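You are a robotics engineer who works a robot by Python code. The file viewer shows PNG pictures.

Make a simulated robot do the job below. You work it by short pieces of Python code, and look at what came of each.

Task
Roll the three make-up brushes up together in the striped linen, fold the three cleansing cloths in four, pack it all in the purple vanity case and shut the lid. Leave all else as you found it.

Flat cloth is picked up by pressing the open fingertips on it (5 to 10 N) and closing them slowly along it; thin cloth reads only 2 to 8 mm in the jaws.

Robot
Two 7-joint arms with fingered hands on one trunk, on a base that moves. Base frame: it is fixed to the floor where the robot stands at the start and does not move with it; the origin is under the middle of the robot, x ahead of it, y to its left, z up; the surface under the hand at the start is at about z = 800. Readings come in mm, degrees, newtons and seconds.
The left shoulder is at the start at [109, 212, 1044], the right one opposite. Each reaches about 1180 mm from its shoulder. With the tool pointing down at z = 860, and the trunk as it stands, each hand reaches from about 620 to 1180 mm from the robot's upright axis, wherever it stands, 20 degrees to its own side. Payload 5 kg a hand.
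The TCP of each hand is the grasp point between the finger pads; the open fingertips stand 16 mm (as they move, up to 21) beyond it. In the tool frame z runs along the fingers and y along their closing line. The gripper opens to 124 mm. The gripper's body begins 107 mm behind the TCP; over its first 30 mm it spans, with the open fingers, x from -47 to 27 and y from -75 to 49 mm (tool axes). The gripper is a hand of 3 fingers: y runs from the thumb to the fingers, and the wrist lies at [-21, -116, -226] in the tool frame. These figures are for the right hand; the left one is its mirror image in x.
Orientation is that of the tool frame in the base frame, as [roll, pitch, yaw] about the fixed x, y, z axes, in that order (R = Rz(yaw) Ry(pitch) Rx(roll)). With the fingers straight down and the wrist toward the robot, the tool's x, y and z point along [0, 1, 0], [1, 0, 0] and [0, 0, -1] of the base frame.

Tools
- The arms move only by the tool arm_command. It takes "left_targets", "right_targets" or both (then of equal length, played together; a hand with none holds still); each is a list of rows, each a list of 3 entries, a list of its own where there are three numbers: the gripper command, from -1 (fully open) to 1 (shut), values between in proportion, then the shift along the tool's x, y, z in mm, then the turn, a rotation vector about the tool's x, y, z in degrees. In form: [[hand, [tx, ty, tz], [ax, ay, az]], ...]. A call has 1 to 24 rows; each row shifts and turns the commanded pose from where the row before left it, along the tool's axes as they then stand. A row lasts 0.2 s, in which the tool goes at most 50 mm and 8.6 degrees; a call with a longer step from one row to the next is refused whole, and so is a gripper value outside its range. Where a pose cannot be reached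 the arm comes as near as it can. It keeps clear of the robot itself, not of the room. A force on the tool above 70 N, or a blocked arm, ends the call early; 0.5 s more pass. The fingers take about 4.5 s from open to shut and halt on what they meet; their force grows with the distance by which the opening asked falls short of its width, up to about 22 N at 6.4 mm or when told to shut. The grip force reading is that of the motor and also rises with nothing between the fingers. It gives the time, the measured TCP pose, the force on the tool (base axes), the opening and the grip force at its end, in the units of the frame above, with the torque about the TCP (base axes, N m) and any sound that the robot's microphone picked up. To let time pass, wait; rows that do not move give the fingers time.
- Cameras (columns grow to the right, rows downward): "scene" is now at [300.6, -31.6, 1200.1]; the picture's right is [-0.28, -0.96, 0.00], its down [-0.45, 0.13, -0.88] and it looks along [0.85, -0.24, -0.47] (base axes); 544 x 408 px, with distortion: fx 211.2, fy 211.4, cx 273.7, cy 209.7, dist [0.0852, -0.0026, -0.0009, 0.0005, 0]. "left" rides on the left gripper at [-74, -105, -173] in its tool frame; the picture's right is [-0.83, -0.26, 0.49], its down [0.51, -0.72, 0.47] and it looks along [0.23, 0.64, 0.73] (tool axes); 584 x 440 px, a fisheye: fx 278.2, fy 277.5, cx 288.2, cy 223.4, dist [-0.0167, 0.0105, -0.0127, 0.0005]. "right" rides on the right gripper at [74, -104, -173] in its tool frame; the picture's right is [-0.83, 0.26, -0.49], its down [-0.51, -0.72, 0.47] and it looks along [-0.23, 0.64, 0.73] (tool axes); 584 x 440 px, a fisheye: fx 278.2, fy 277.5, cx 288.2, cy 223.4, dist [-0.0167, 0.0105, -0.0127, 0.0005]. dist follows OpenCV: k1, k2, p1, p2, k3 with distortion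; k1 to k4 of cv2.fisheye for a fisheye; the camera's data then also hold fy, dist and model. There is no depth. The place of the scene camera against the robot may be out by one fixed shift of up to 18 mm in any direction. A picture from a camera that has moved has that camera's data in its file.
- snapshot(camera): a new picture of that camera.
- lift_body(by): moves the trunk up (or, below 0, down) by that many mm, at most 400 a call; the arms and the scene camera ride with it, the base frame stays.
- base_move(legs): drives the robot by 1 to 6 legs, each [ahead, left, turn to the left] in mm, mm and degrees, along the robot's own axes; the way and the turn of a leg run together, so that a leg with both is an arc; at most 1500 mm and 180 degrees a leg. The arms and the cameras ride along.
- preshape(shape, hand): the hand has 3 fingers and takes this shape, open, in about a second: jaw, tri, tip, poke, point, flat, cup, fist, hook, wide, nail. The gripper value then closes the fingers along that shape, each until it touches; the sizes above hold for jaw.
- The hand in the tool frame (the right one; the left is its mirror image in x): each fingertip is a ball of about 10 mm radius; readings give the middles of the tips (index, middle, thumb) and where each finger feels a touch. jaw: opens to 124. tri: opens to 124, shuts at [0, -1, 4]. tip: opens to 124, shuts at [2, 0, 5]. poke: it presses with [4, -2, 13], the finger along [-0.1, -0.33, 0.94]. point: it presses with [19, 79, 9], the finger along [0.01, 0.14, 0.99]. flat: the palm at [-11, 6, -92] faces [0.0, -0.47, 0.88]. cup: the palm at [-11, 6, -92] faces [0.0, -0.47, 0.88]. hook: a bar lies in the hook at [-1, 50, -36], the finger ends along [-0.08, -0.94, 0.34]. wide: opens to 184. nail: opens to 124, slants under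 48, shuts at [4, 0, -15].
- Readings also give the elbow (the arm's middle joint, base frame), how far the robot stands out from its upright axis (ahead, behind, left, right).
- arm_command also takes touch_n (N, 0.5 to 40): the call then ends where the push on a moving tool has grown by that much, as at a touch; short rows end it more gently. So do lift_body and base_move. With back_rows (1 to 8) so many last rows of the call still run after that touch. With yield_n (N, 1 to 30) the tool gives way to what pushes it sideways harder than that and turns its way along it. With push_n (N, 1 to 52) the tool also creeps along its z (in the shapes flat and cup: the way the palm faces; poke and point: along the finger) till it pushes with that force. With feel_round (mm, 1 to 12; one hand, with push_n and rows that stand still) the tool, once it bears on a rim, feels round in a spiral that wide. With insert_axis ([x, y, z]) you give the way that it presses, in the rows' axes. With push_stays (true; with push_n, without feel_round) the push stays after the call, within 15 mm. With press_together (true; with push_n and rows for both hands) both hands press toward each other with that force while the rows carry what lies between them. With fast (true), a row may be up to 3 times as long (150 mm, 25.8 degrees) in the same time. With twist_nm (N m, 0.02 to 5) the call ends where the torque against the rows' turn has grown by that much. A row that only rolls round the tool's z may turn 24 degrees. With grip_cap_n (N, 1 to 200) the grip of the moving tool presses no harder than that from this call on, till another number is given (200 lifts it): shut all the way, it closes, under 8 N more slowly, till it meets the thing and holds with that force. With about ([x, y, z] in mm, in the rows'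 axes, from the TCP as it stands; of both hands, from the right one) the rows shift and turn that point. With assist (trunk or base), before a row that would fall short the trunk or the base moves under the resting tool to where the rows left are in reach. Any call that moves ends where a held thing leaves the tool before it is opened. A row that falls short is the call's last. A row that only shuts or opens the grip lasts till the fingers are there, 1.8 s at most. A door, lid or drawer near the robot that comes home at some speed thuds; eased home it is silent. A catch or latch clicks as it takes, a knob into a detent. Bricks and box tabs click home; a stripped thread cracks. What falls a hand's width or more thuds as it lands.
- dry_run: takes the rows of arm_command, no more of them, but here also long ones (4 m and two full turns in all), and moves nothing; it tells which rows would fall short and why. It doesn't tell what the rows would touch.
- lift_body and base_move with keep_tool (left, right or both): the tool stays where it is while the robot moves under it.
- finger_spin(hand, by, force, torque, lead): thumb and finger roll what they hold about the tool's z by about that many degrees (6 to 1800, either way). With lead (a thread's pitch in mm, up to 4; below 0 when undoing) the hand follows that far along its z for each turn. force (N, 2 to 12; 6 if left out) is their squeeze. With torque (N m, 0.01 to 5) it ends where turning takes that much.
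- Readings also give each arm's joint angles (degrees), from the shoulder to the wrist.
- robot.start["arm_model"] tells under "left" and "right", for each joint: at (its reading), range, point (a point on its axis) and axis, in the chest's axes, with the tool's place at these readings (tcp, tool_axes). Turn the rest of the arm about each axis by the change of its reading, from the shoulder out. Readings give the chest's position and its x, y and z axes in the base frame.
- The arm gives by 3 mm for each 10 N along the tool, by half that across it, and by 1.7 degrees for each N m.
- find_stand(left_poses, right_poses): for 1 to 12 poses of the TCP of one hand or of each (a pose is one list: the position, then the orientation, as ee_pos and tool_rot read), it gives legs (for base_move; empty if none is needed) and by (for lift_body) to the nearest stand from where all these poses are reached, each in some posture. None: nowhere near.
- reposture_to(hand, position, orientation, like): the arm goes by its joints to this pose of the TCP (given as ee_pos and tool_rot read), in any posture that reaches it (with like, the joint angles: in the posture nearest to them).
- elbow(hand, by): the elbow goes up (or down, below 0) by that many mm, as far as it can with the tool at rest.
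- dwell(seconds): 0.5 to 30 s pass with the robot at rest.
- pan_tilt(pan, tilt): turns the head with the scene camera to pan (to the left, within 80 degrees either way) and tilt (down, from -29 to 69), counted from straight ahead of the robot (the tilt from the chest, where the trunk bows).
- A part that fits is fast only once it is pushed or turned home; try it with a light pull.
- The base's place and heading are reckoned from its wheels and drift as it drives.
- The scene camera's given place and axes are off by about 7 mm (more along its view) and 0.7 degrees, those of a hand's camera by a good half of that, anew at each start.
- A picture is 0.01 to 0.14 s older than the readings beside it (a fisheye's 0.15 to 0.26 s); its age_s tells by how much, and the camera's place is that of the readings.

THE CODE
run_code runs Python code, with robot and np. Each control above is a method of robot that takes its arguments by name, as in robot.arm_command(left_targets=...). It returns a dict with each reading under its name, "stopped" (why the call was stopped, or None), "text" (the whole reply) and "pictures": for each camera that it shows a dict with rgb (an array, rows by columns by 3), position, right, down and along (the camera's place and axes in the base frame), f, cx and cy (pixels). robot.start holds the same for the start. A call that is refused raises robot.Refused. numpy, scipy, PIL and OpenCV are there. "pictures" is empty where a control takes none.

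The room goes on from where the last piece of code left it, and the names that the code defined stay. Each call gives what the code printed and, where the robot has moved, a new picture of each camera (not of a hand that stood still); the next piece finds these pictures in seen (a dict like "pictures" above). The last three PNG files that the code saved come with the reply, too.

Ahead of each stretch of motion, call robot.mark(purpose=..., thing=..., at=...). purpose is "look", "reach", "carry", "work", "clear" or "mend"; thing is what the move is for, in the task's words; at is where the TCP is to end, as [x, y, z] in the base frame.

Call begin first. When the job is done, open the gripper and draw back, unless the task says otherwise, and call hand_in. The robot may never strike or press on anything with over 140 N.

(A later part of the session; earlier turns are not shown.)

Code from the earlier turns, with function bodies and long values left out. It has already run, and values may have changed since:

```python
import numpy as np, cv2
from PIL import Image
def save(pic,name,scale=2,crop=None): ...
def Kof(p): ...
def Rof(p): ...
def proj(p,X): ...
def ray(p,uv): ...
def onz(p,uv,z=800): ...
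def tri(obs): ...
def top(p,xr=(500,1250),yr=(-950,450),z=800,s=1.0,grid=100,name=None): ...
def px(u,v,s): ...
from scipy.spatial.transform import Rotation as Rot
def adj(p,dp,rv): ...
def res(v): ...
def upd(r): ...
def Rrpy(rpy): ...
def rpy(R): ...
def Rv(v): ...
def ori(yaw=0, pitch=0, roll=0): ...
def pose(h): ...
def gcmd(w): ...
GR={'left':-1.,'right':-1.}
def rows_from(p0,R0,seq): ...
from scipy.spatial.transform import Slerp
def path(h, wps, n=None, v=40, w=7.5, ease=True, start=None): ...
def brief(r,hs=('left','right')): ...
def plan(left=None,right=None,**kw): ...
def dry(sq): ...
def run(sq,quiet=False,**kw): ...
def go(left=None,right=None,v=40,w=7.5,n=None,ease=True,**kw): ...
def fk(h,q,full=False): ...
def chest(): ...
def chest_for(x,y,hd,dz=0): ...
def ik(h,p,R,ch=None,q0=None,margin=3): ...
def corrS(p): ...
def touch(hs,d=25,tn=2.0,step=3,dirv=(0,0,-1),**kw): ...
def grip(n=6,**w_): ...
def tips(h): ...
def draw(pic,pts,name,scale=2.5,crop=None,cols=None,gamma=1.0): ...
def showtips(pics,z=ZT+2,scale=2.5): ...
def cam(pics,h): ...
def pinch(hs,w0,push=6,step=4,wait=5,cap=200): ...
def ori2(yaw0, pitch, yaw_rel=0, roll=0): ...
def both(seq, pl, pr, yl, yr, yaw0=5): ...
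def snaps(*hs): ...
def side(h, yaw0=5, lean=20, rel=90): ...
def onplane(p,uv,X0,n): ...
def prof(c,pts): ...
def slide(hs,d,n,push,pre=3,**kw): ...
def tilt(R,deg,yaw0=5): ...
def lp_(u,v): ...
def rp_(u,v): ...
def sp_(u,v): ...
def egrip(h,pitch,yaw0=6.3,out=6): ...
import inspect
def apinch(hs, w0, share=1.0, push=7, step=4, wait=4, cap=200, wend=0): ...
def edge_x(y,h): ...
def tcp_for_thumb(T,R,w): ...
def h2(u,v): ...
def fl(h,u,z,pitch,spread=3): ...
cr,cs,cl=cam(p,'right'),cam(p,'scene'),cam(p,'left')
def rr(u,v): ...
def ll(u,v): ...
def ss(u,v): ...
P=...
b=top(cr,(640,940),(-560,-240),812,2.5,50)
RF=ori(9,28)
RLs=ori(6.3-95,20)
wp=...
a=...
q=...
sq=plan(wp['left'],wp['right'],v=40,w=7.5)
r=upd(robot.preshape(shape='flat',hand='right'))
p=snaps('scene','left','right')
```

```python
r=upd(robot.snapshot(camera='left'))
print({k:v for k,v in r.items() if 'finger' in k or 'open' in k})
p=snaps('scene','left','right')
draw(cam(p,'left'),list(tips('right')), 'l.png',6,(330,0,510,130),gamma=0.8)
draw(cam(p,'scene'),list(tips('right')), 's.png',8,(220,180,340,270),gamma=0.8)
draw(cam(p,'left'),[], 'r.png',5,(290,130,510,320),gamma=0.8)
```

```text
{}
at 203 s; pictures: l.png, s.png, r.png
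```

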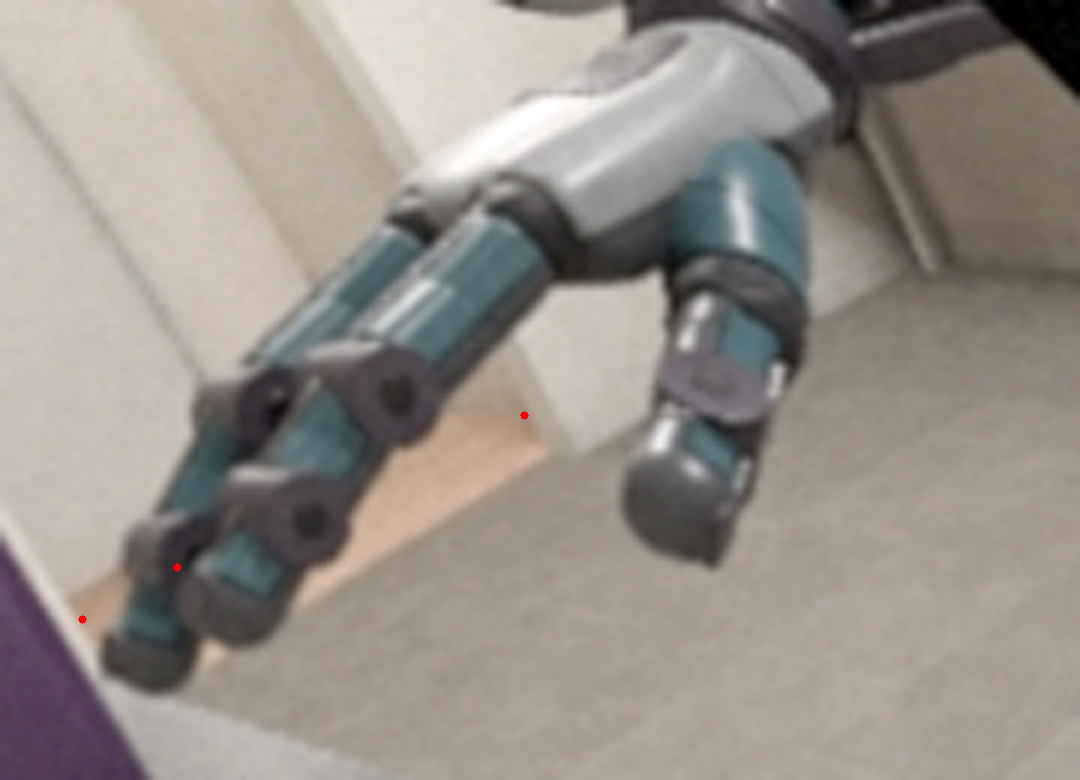

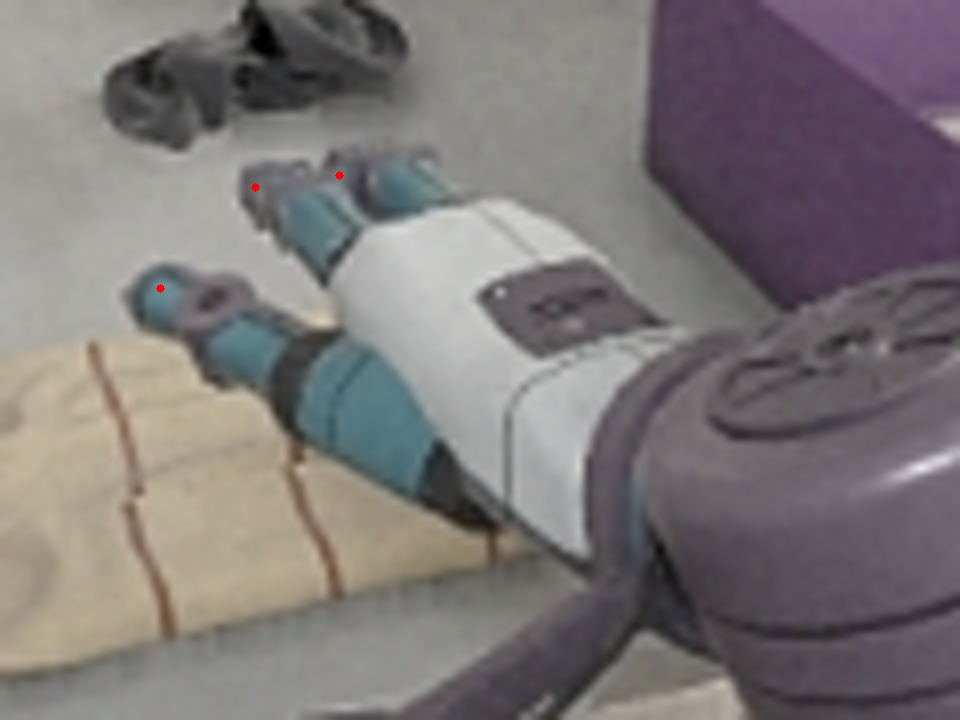

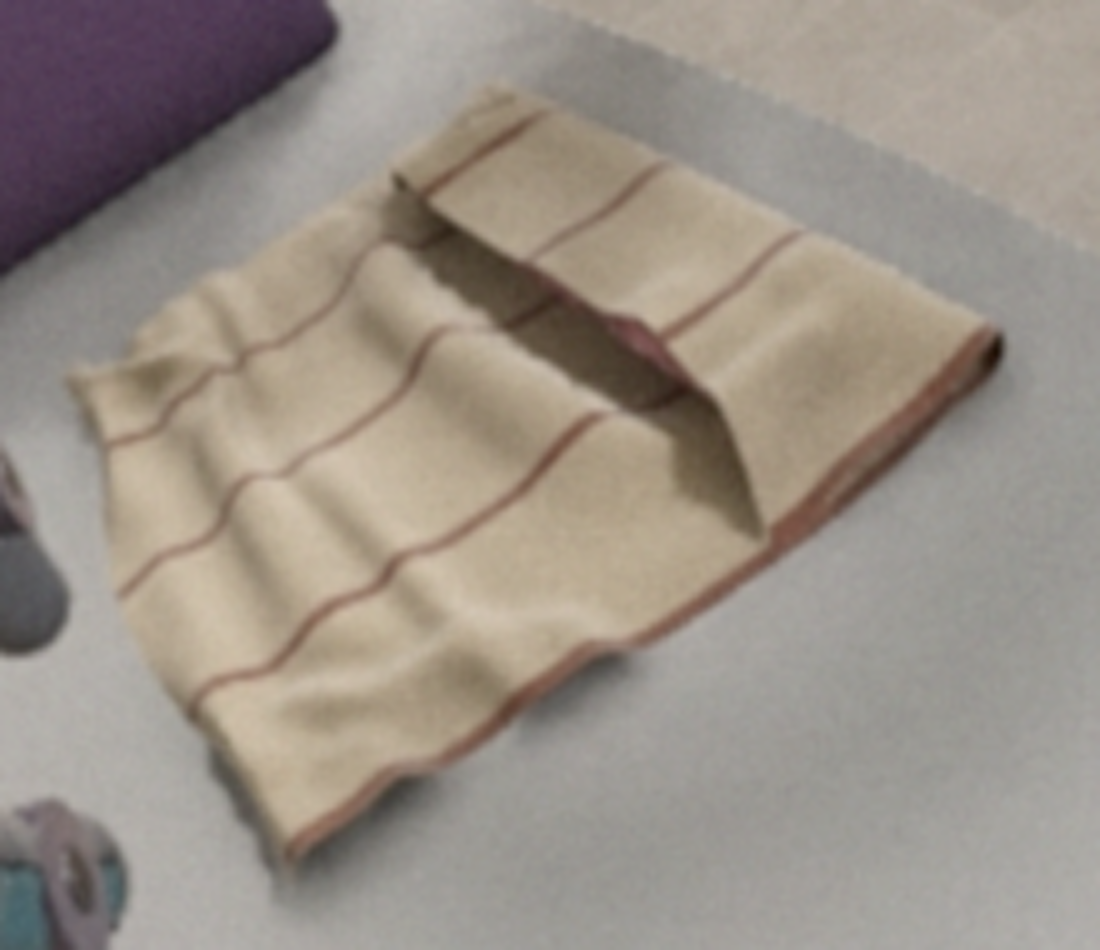

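```python
r=upd(robot.dwell(seconds=0.5)); print(r['right_fingertips'],tips('right'))
p=snaps('scene','left','right')
cl=cam(p,'left'); cs=cam(p,'scene')
draw(cl,list(tips('right')), 'l.png',6,(330,0,510,130),gamma=0.8)
pr,RR=pose('right')
def ll(u,v): return (330+u/6-.5,v/6-.5)
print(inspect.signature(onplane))
```

```text
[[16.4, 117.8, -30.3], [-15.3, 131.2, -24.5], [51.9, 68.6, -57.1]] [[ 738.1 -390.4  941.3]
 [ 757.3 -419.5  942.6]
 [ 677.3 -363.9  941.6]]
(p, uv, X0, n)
at 203 s; pictures: scene, l.png
```

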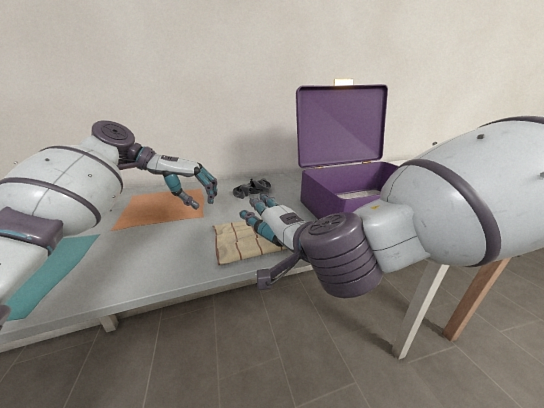

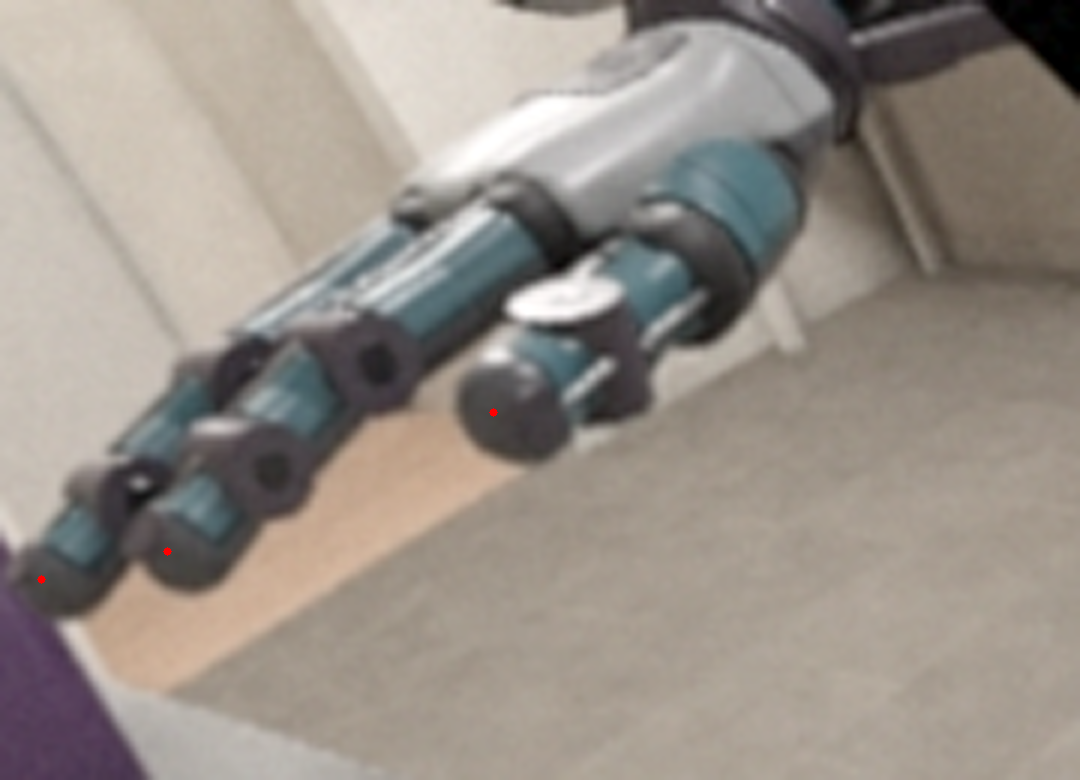

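```python
T=tips('right'); n=RR[:,0]
for nm,uv,off in[('tip',(183,548),0),('DIP',(272,468),9),('PIP',(378,362),9),('MCP',(535,228),4)]:
    X=onplane(cl,ll(*uv),T[0]+n*off,n)[0]; print('index',nm,X,RR.T@(X-pr))
for nm,uv,off in[('tip',(57,575),0),('DIP',(140,487),9),('PIP',(250,362),9)]:
    X=onplane(cl,ll(*uv),T[1]+n*off,n)[0]; print('middle',nm,X,RR.T@(X-pr))
```

```text
index tip [ 735.1 -390.9  940.4] [ 16.4 114.6 -30.9]
index DIP [ 713.8 -385.   946.7] [ 25.4  99.9 -46. ]
index PIP [ 682.9 -389.8  954. ] [ 25.4  75.8 -67.3]
index MCP [ 630.7 -402.9  962. ] [ 20.4  32.4 -99.6]
middle tip [ 754.  -420.   941.8] [-15.3 127.8 -25.3]
middle DIP [ 731.1 -414.4  950. ] [ -6.3 112.5 -42.9]
middle PIP [ 696.1 -419.8  960.6] [ -6.3  86.4 -69. ]
at 203 s; pictures: none, as the robot has not moved
```

```python
RF=ori(9,31,2)
U9=Rv([0,0,9])@np.array([1.,0,0]); W9=Rv([0,0,9])@np.array([0,1.,0])
tl=np.array(r['right_fingertips'])
print((RF@tl.T).T)
tgt=np.array([731,-394,836.])-RF@tl[0]
print(tgt)
r=go(right=[(tgt,RF)],v=35)
r=touch('right',d=14,tn=1.5,step=2.5)
print(tips('right'),r.get('right_touch'))
p=snaps('scene','left','right')
draw(cam(p,'left'),[], 'l.png',5,(290,80,530,320),gamma=0.8)
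draw(cam(p,'right'),[], 'r.png',3,(60,60,440,360),gamma=0.8)
```

```text
[[ 81.6  28.5  87.1]
 [101.4  -0.3  88.1]
 [ 20.3  53.7  85.8]]
[ 649.4 -422.5  748.9]
t 204.6 stopped: None
  right [648.9, -422.3, 748.3] [149.2, -1.7, 100.0] F [0.2, -0.3, -0.4] w 119.0 gf 0.0 elb [432.9, -865.9, 1108.0]
t 206.7 stopped: stopped in row 6 (right hand): the force on the tool changed by as much as was asked; the commanded pose now lies on the row's line, as far along as the tool got
  right [649.6, -422.9, 735.2] [149.2, -1.7, 100.0] F [0.3, -0.1, 0.8] w 119.0 gf 0.0 elb [437.1, -863.9, 1099.1]
[[ 733.2 -394.4  821.8]
 [ 751.3 -423.1  822.9]
 [ 670.4 -369.8  821.9]] None
at 207 s; pictures: scene, right, l.png, r.png
```

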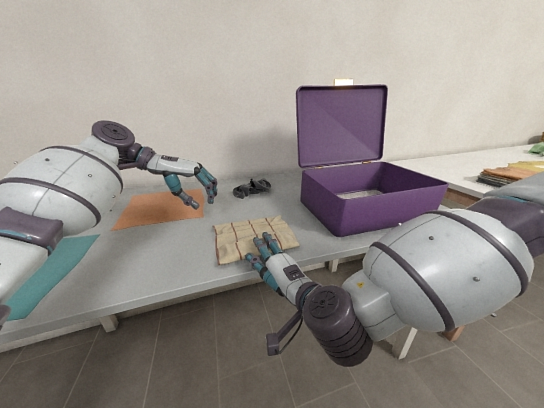

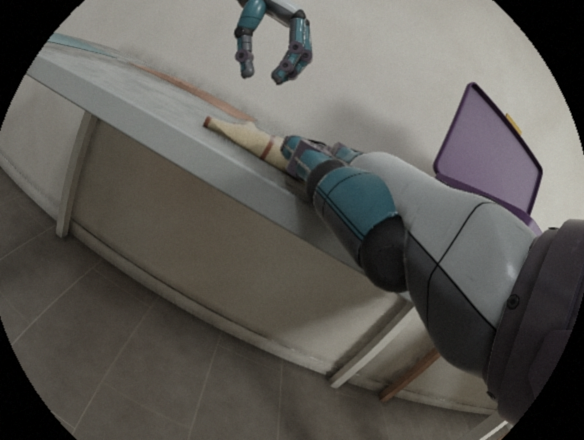

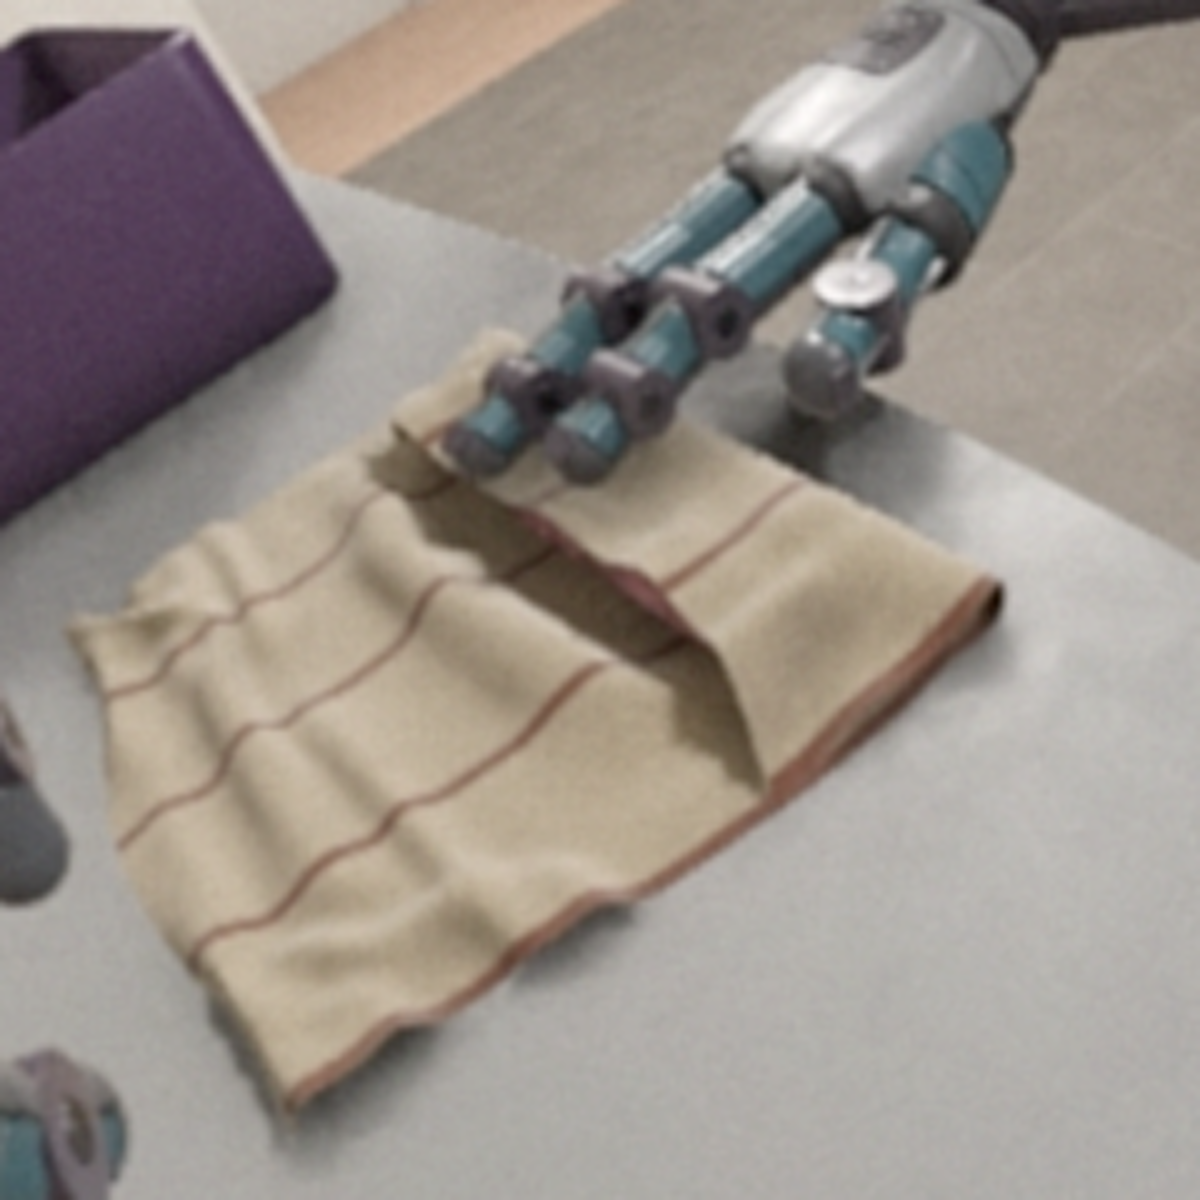

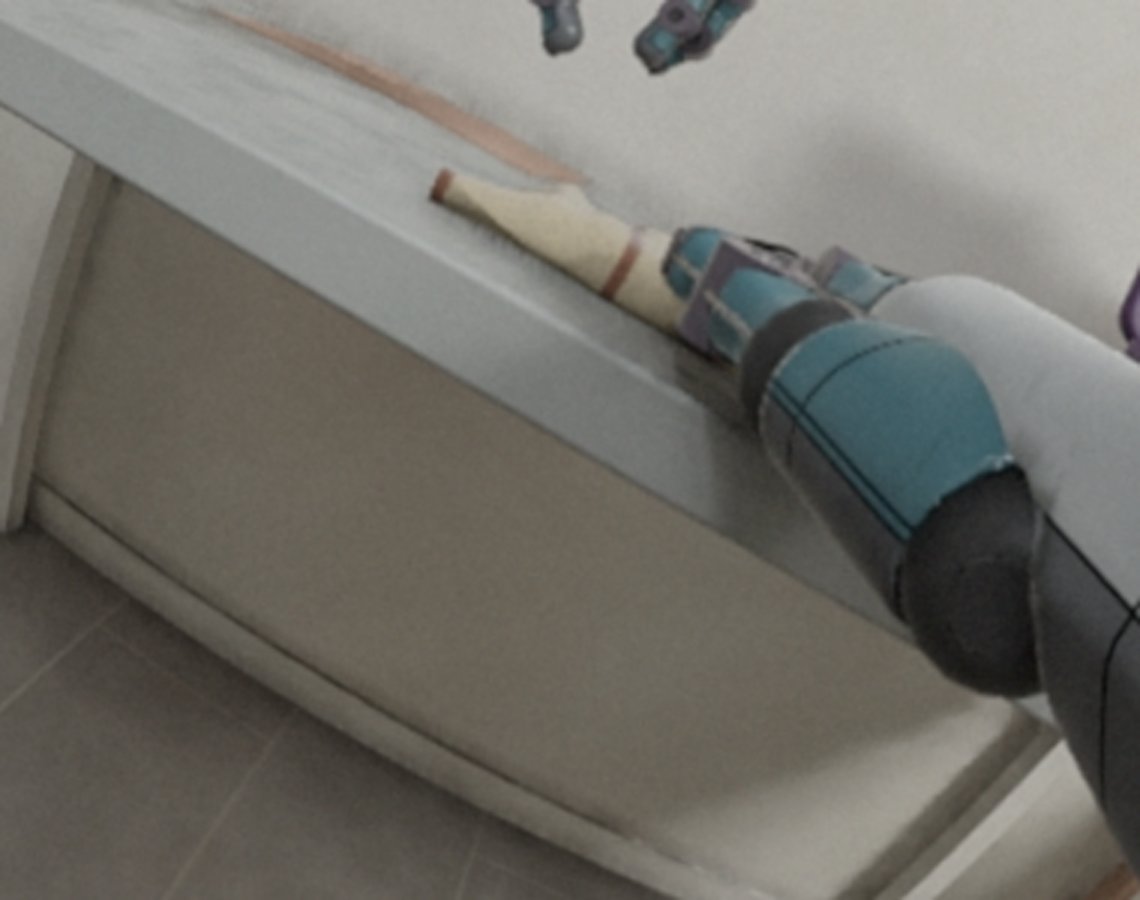

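```python
robot.mark(purpose='work',thing='striped linen',at=[790,-401,737])
r=slide(['right'],U9*40,8,3.0,pre=2)
print(tips('right'),r.get('right_touch'))
p=snaps('scene','left','right')
draw(cam(p,'left'),[], 'l.png',5,(290,80,530,320),gamma=0.8)
draw(cam(p,'right'),[], 'r.png',4,(150,80,420,300),gamma=0.8)
draw(cam(p,'scene'),[], 's.png',7,(190,190,340,300),gamma=0.8)
```

```text
t 209.2 stopped: None
  right [689.4, -416.6, 735.4] [148.5, -1.6, 100.0] F [-0.1, -0.8, 4.2] w 0.0 gf 0.0 elb [446.0, -852.2, 1100.9]
[[ 771.1 -388.5  822.1]
 [ 790.7 -417.1  821.8]
 [ 709.1 -363.6  822.4]] [None, [-14.6, 101.9, -28.7], None]
at 210 s; pictures: scene, right, l.png, r.png, s.png
```

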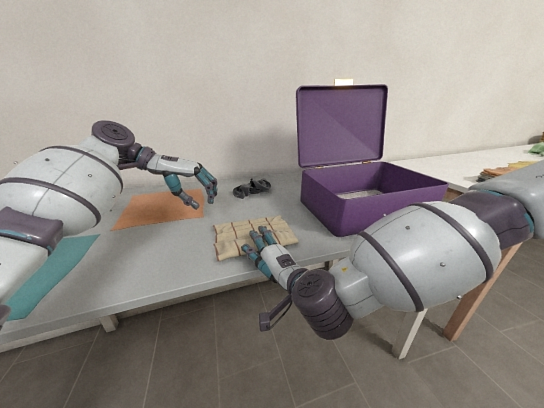

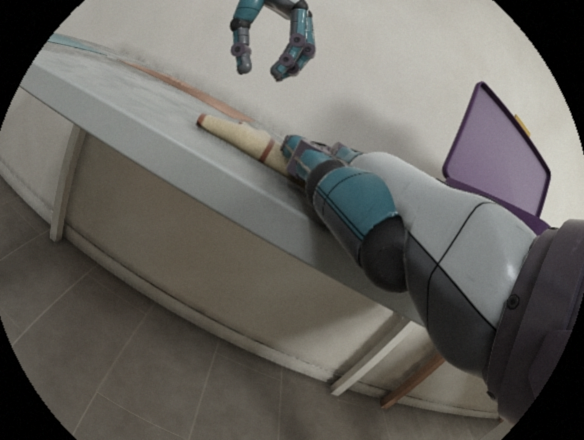

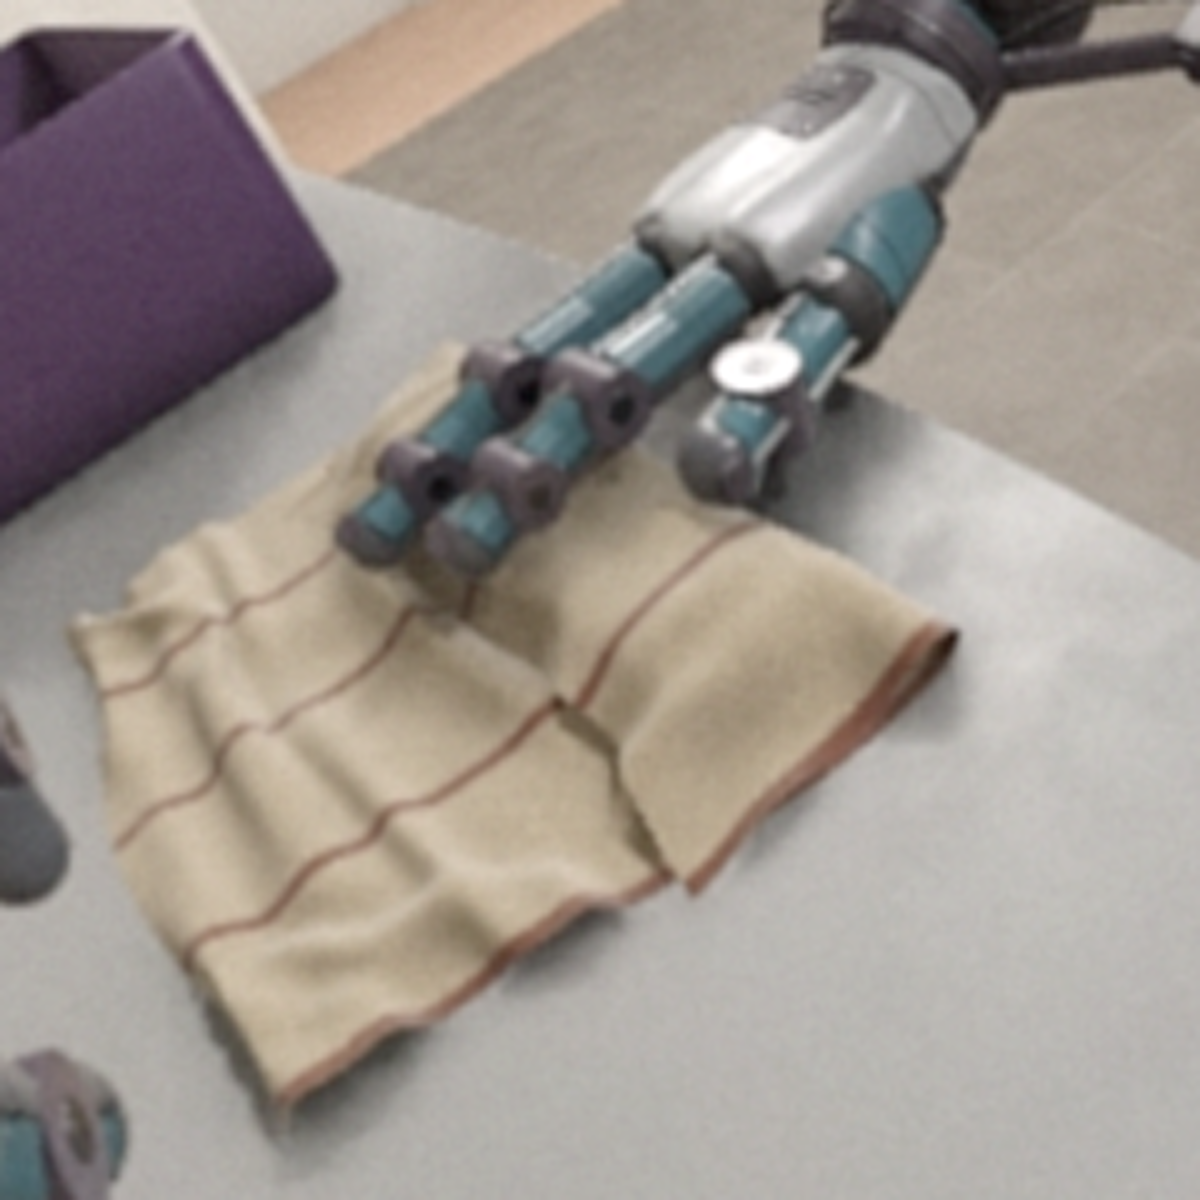

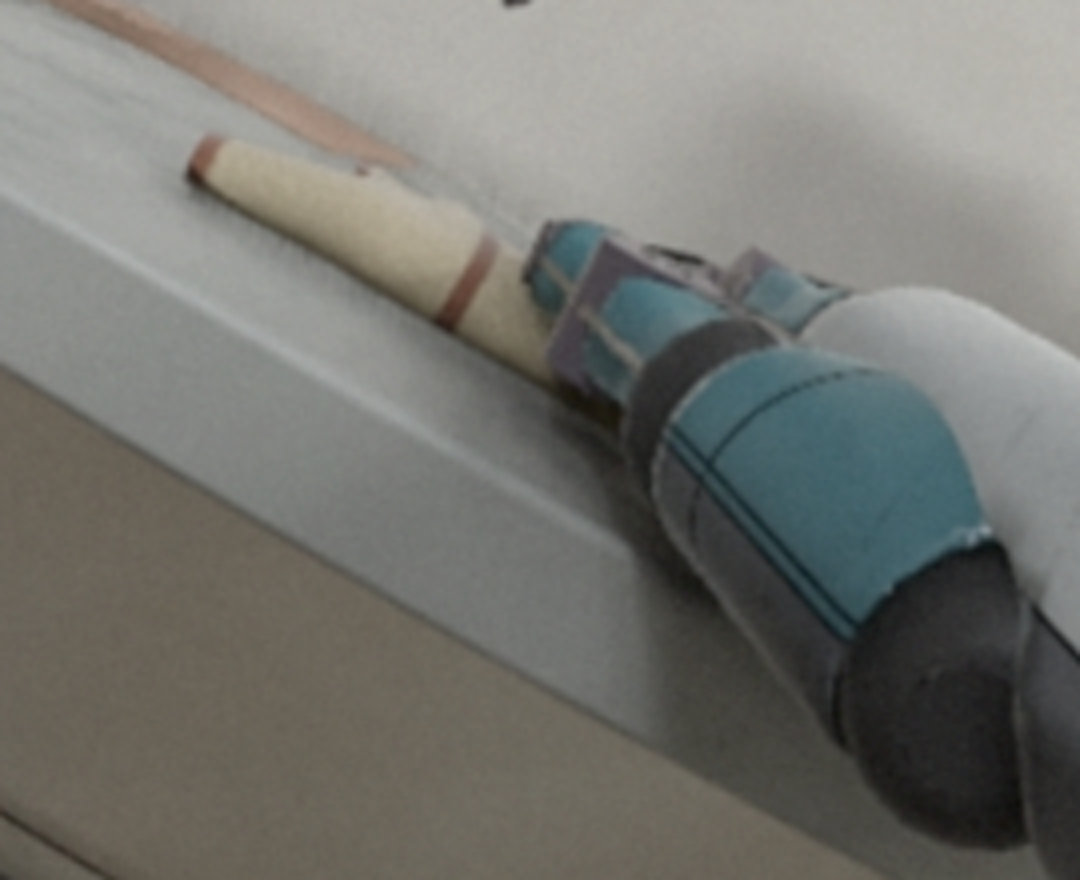

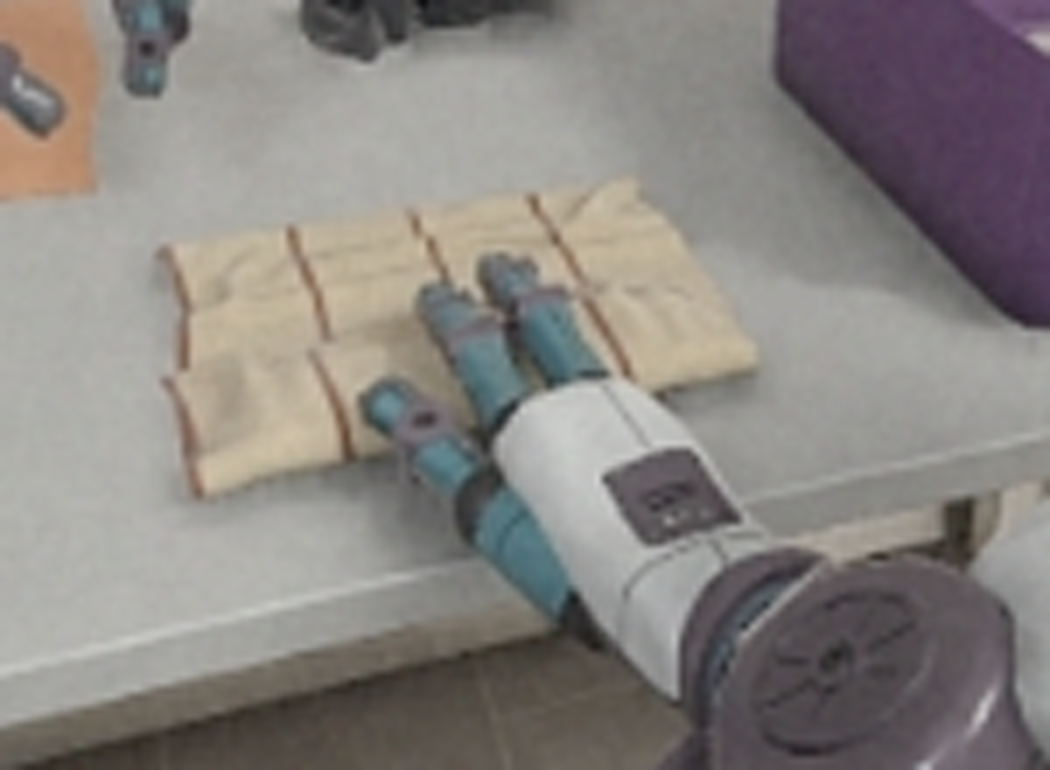

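```python
r=slide(['right'],U9*26,6,3.0,pre=1)
print(tips('right'),r.get('right_touch'))
p=snaps('scene','left','right')
draw(cam(p,'left'),[], 'l.png',5,(290,80,530,320),gamma=0.8)
draw(cam(p,'scene'),[], 's.png',7,(190,190,340,300),gamma=0.8)
```

```text
t 211.4 stopped: None
  right [715.0, -412.5, 731.1] [148.8, -1.8, 100.0] F [-0.4, 0.2, 3.0] w 119.0 gf 0.0 elb [452.0, -845.0, 1100.9]
[[ 797.4 -384.8  819. ]
 [ 816.3 -411.8  818.9]
 [ 735.2 -359.3  818.4]] None
at 212 s; pictures: scene, right, l.png, s.png
```

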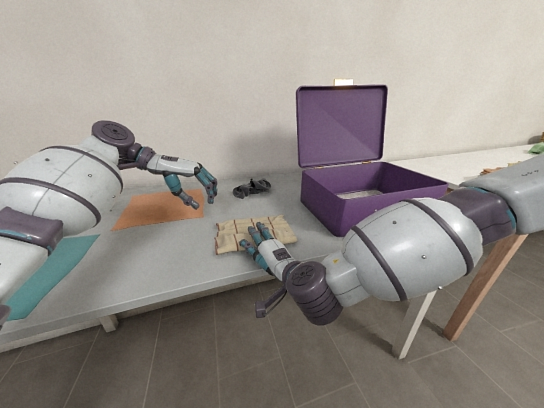

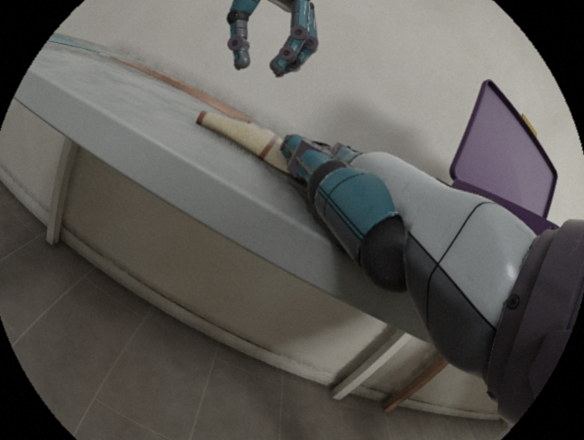

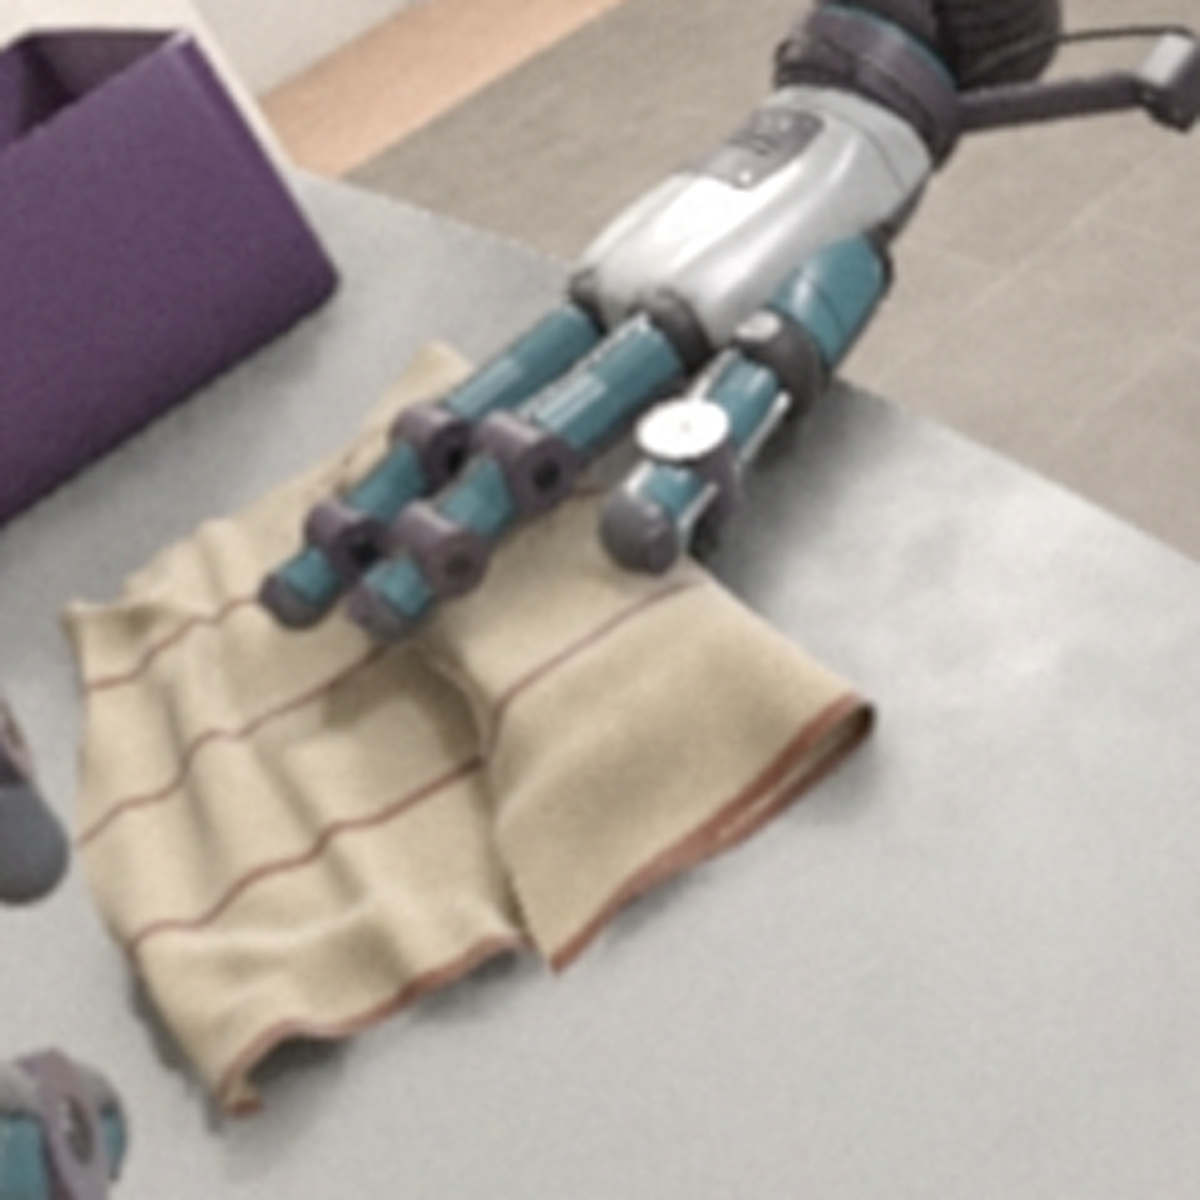

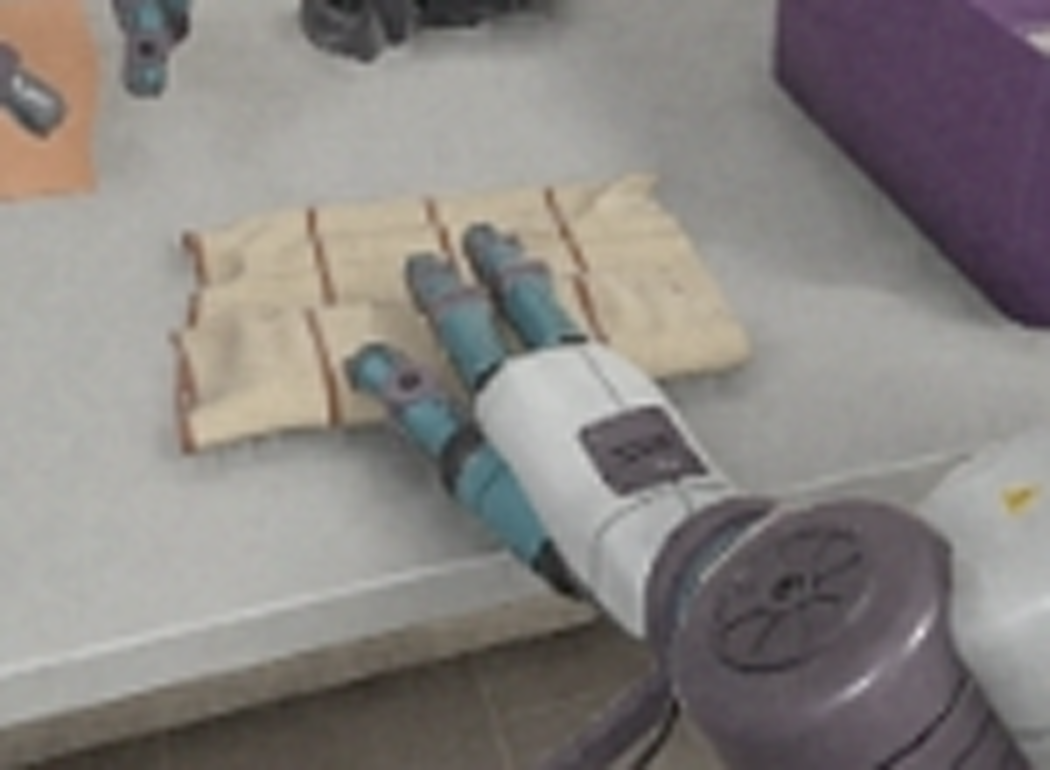

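```python
cl=cam(p,'left'); cs=cam(p,'scene')
a=top(cl,(660,940),(-560,-240),812,2.5,50);b=top(cs,(660,940),(-560,-240),812,2.5,50)
Image.fromarray(np.hstack([a,b])).save('t.png')
draw(cl,[], 'l.png',10,(340,170,470,290),gamma=0.8)
```

```text
at 212 s; pictures: t.png, l.png
```

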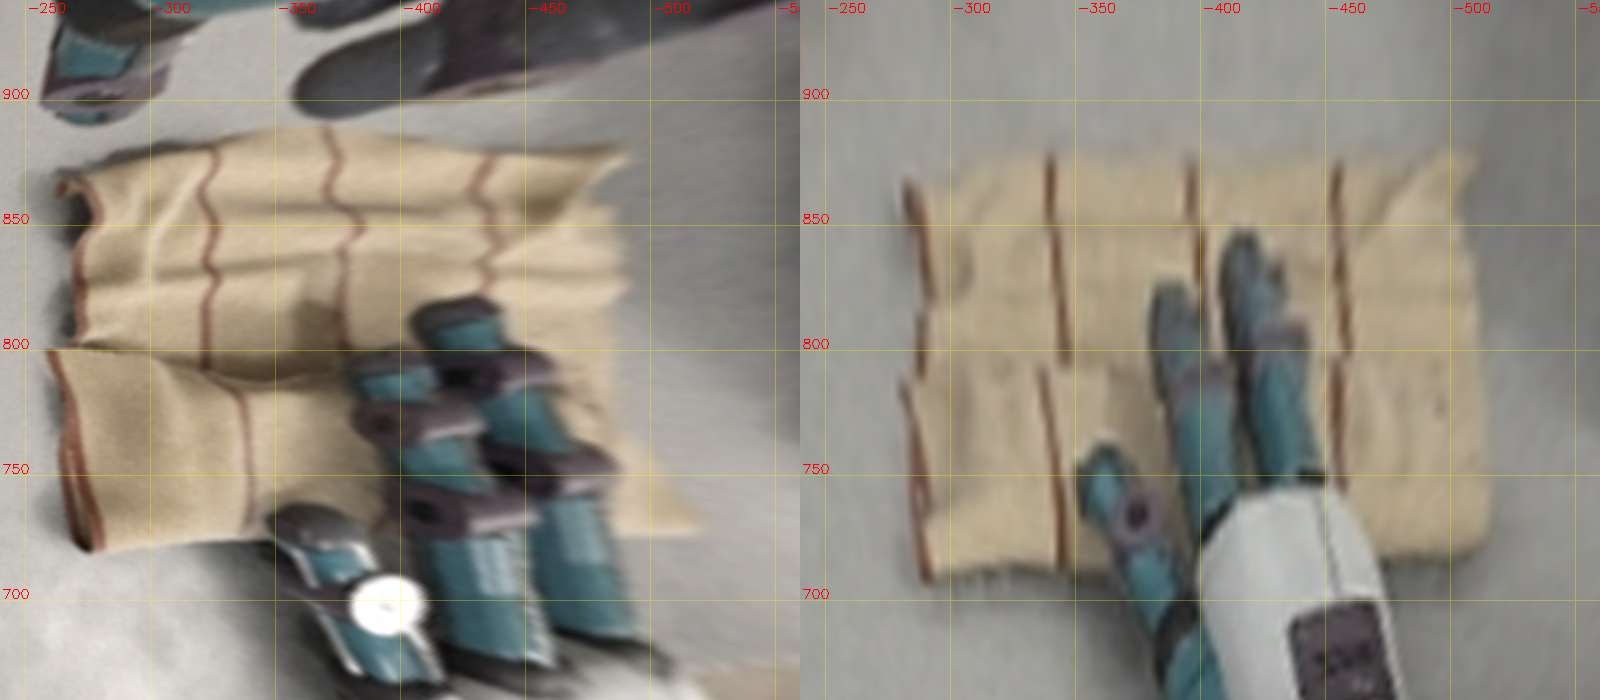

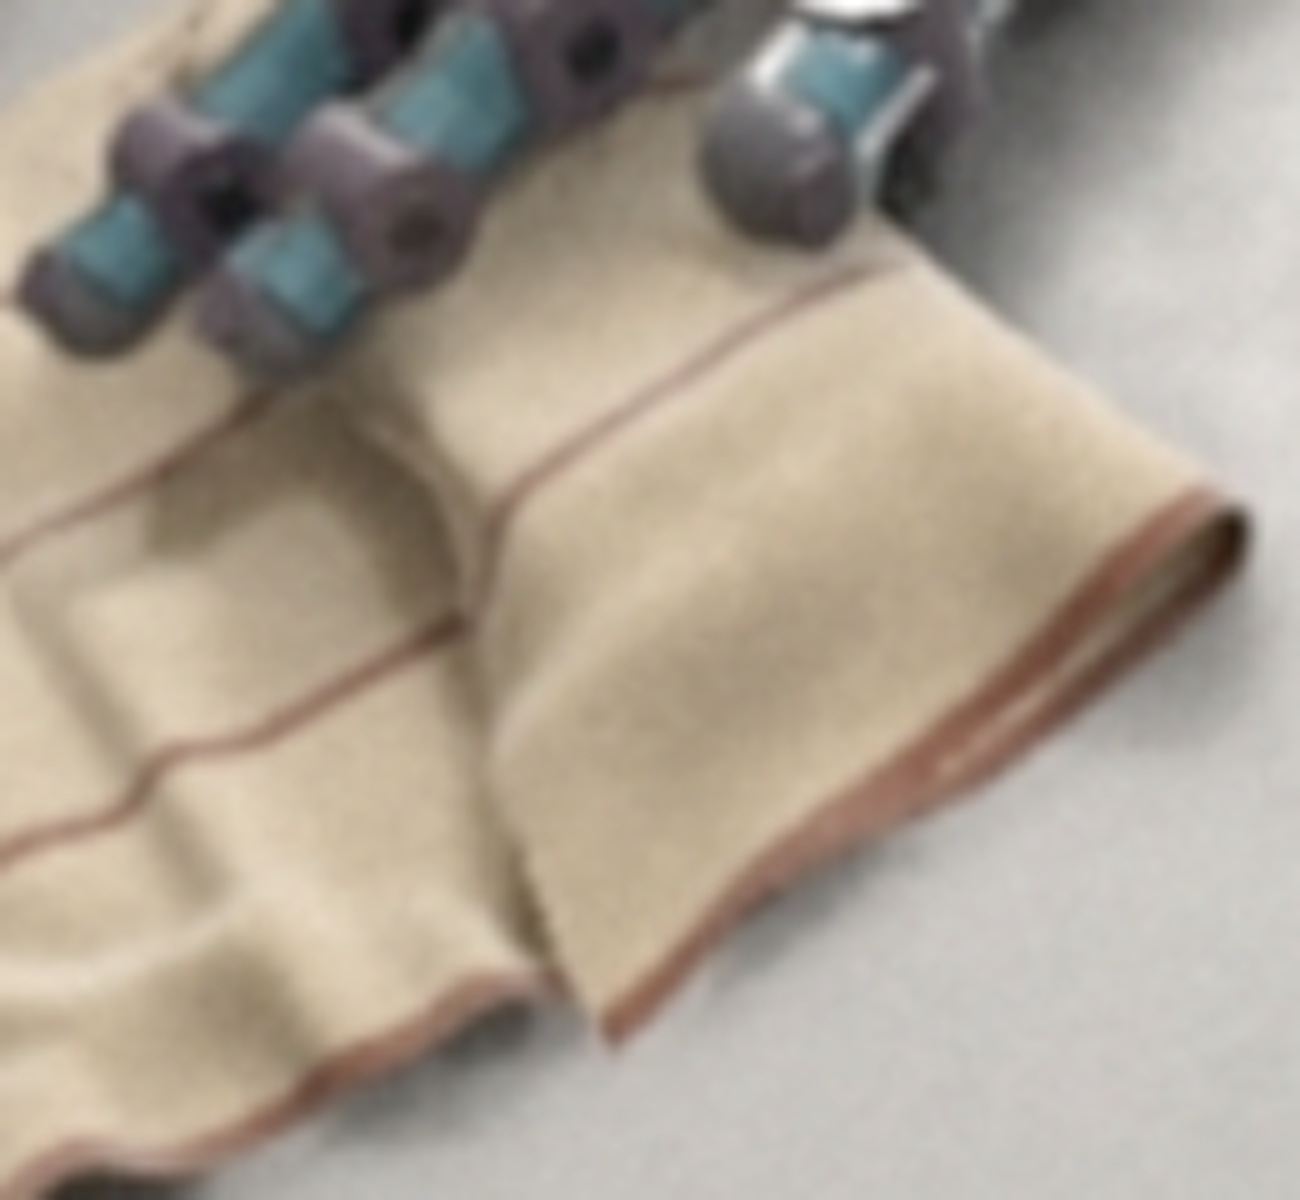

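```python
pr,RR=pose('right')
U4=Rv([0,0,4])@np.array([1.,0,0])
RF2=ori(4,29,5)
tl=np.array([[16.4,117.8,-30.3],[-15.3,131.2,-24.5],[51.9,68.6,-57.1]])
print((RF2@tl.T).T)
tgt=np.array([742,-392,848.])-RF2@tl[0]
r=go(right=[(pr+[-2,0,16],RR),(tgt,RF2)],v=22)
p=snaps('scene','left','right')
cl=cam(p,'left'); cs=cam(p,'scene')
a=top(cl,(660,940),(-560,-240),812,2.5,50);b=top(cs,(660,940),(-560,-240),812,2.5,50)
Image.fromarray(np.hstack([a,b])).save('t.png')
draw(cl,[], 'l.png',7,(290,130,480,320),gamma=0.8)
```

```text
[[ 86.5  19.8  84.8]
 [104.5 -10.1  83.8]
 [ 26.9  48.7  87. ]]
t 213.5 stopped: None
  right [655.4, -411.3, 762.1] [151.2, -4.3, 96.8] F [0.6, 0.4, -0.4] w 119.0 gf 0.1 elb [440.0, -856.9, 1114.1]
at 213 s; pictures: scene, right, t.png, l.png
```

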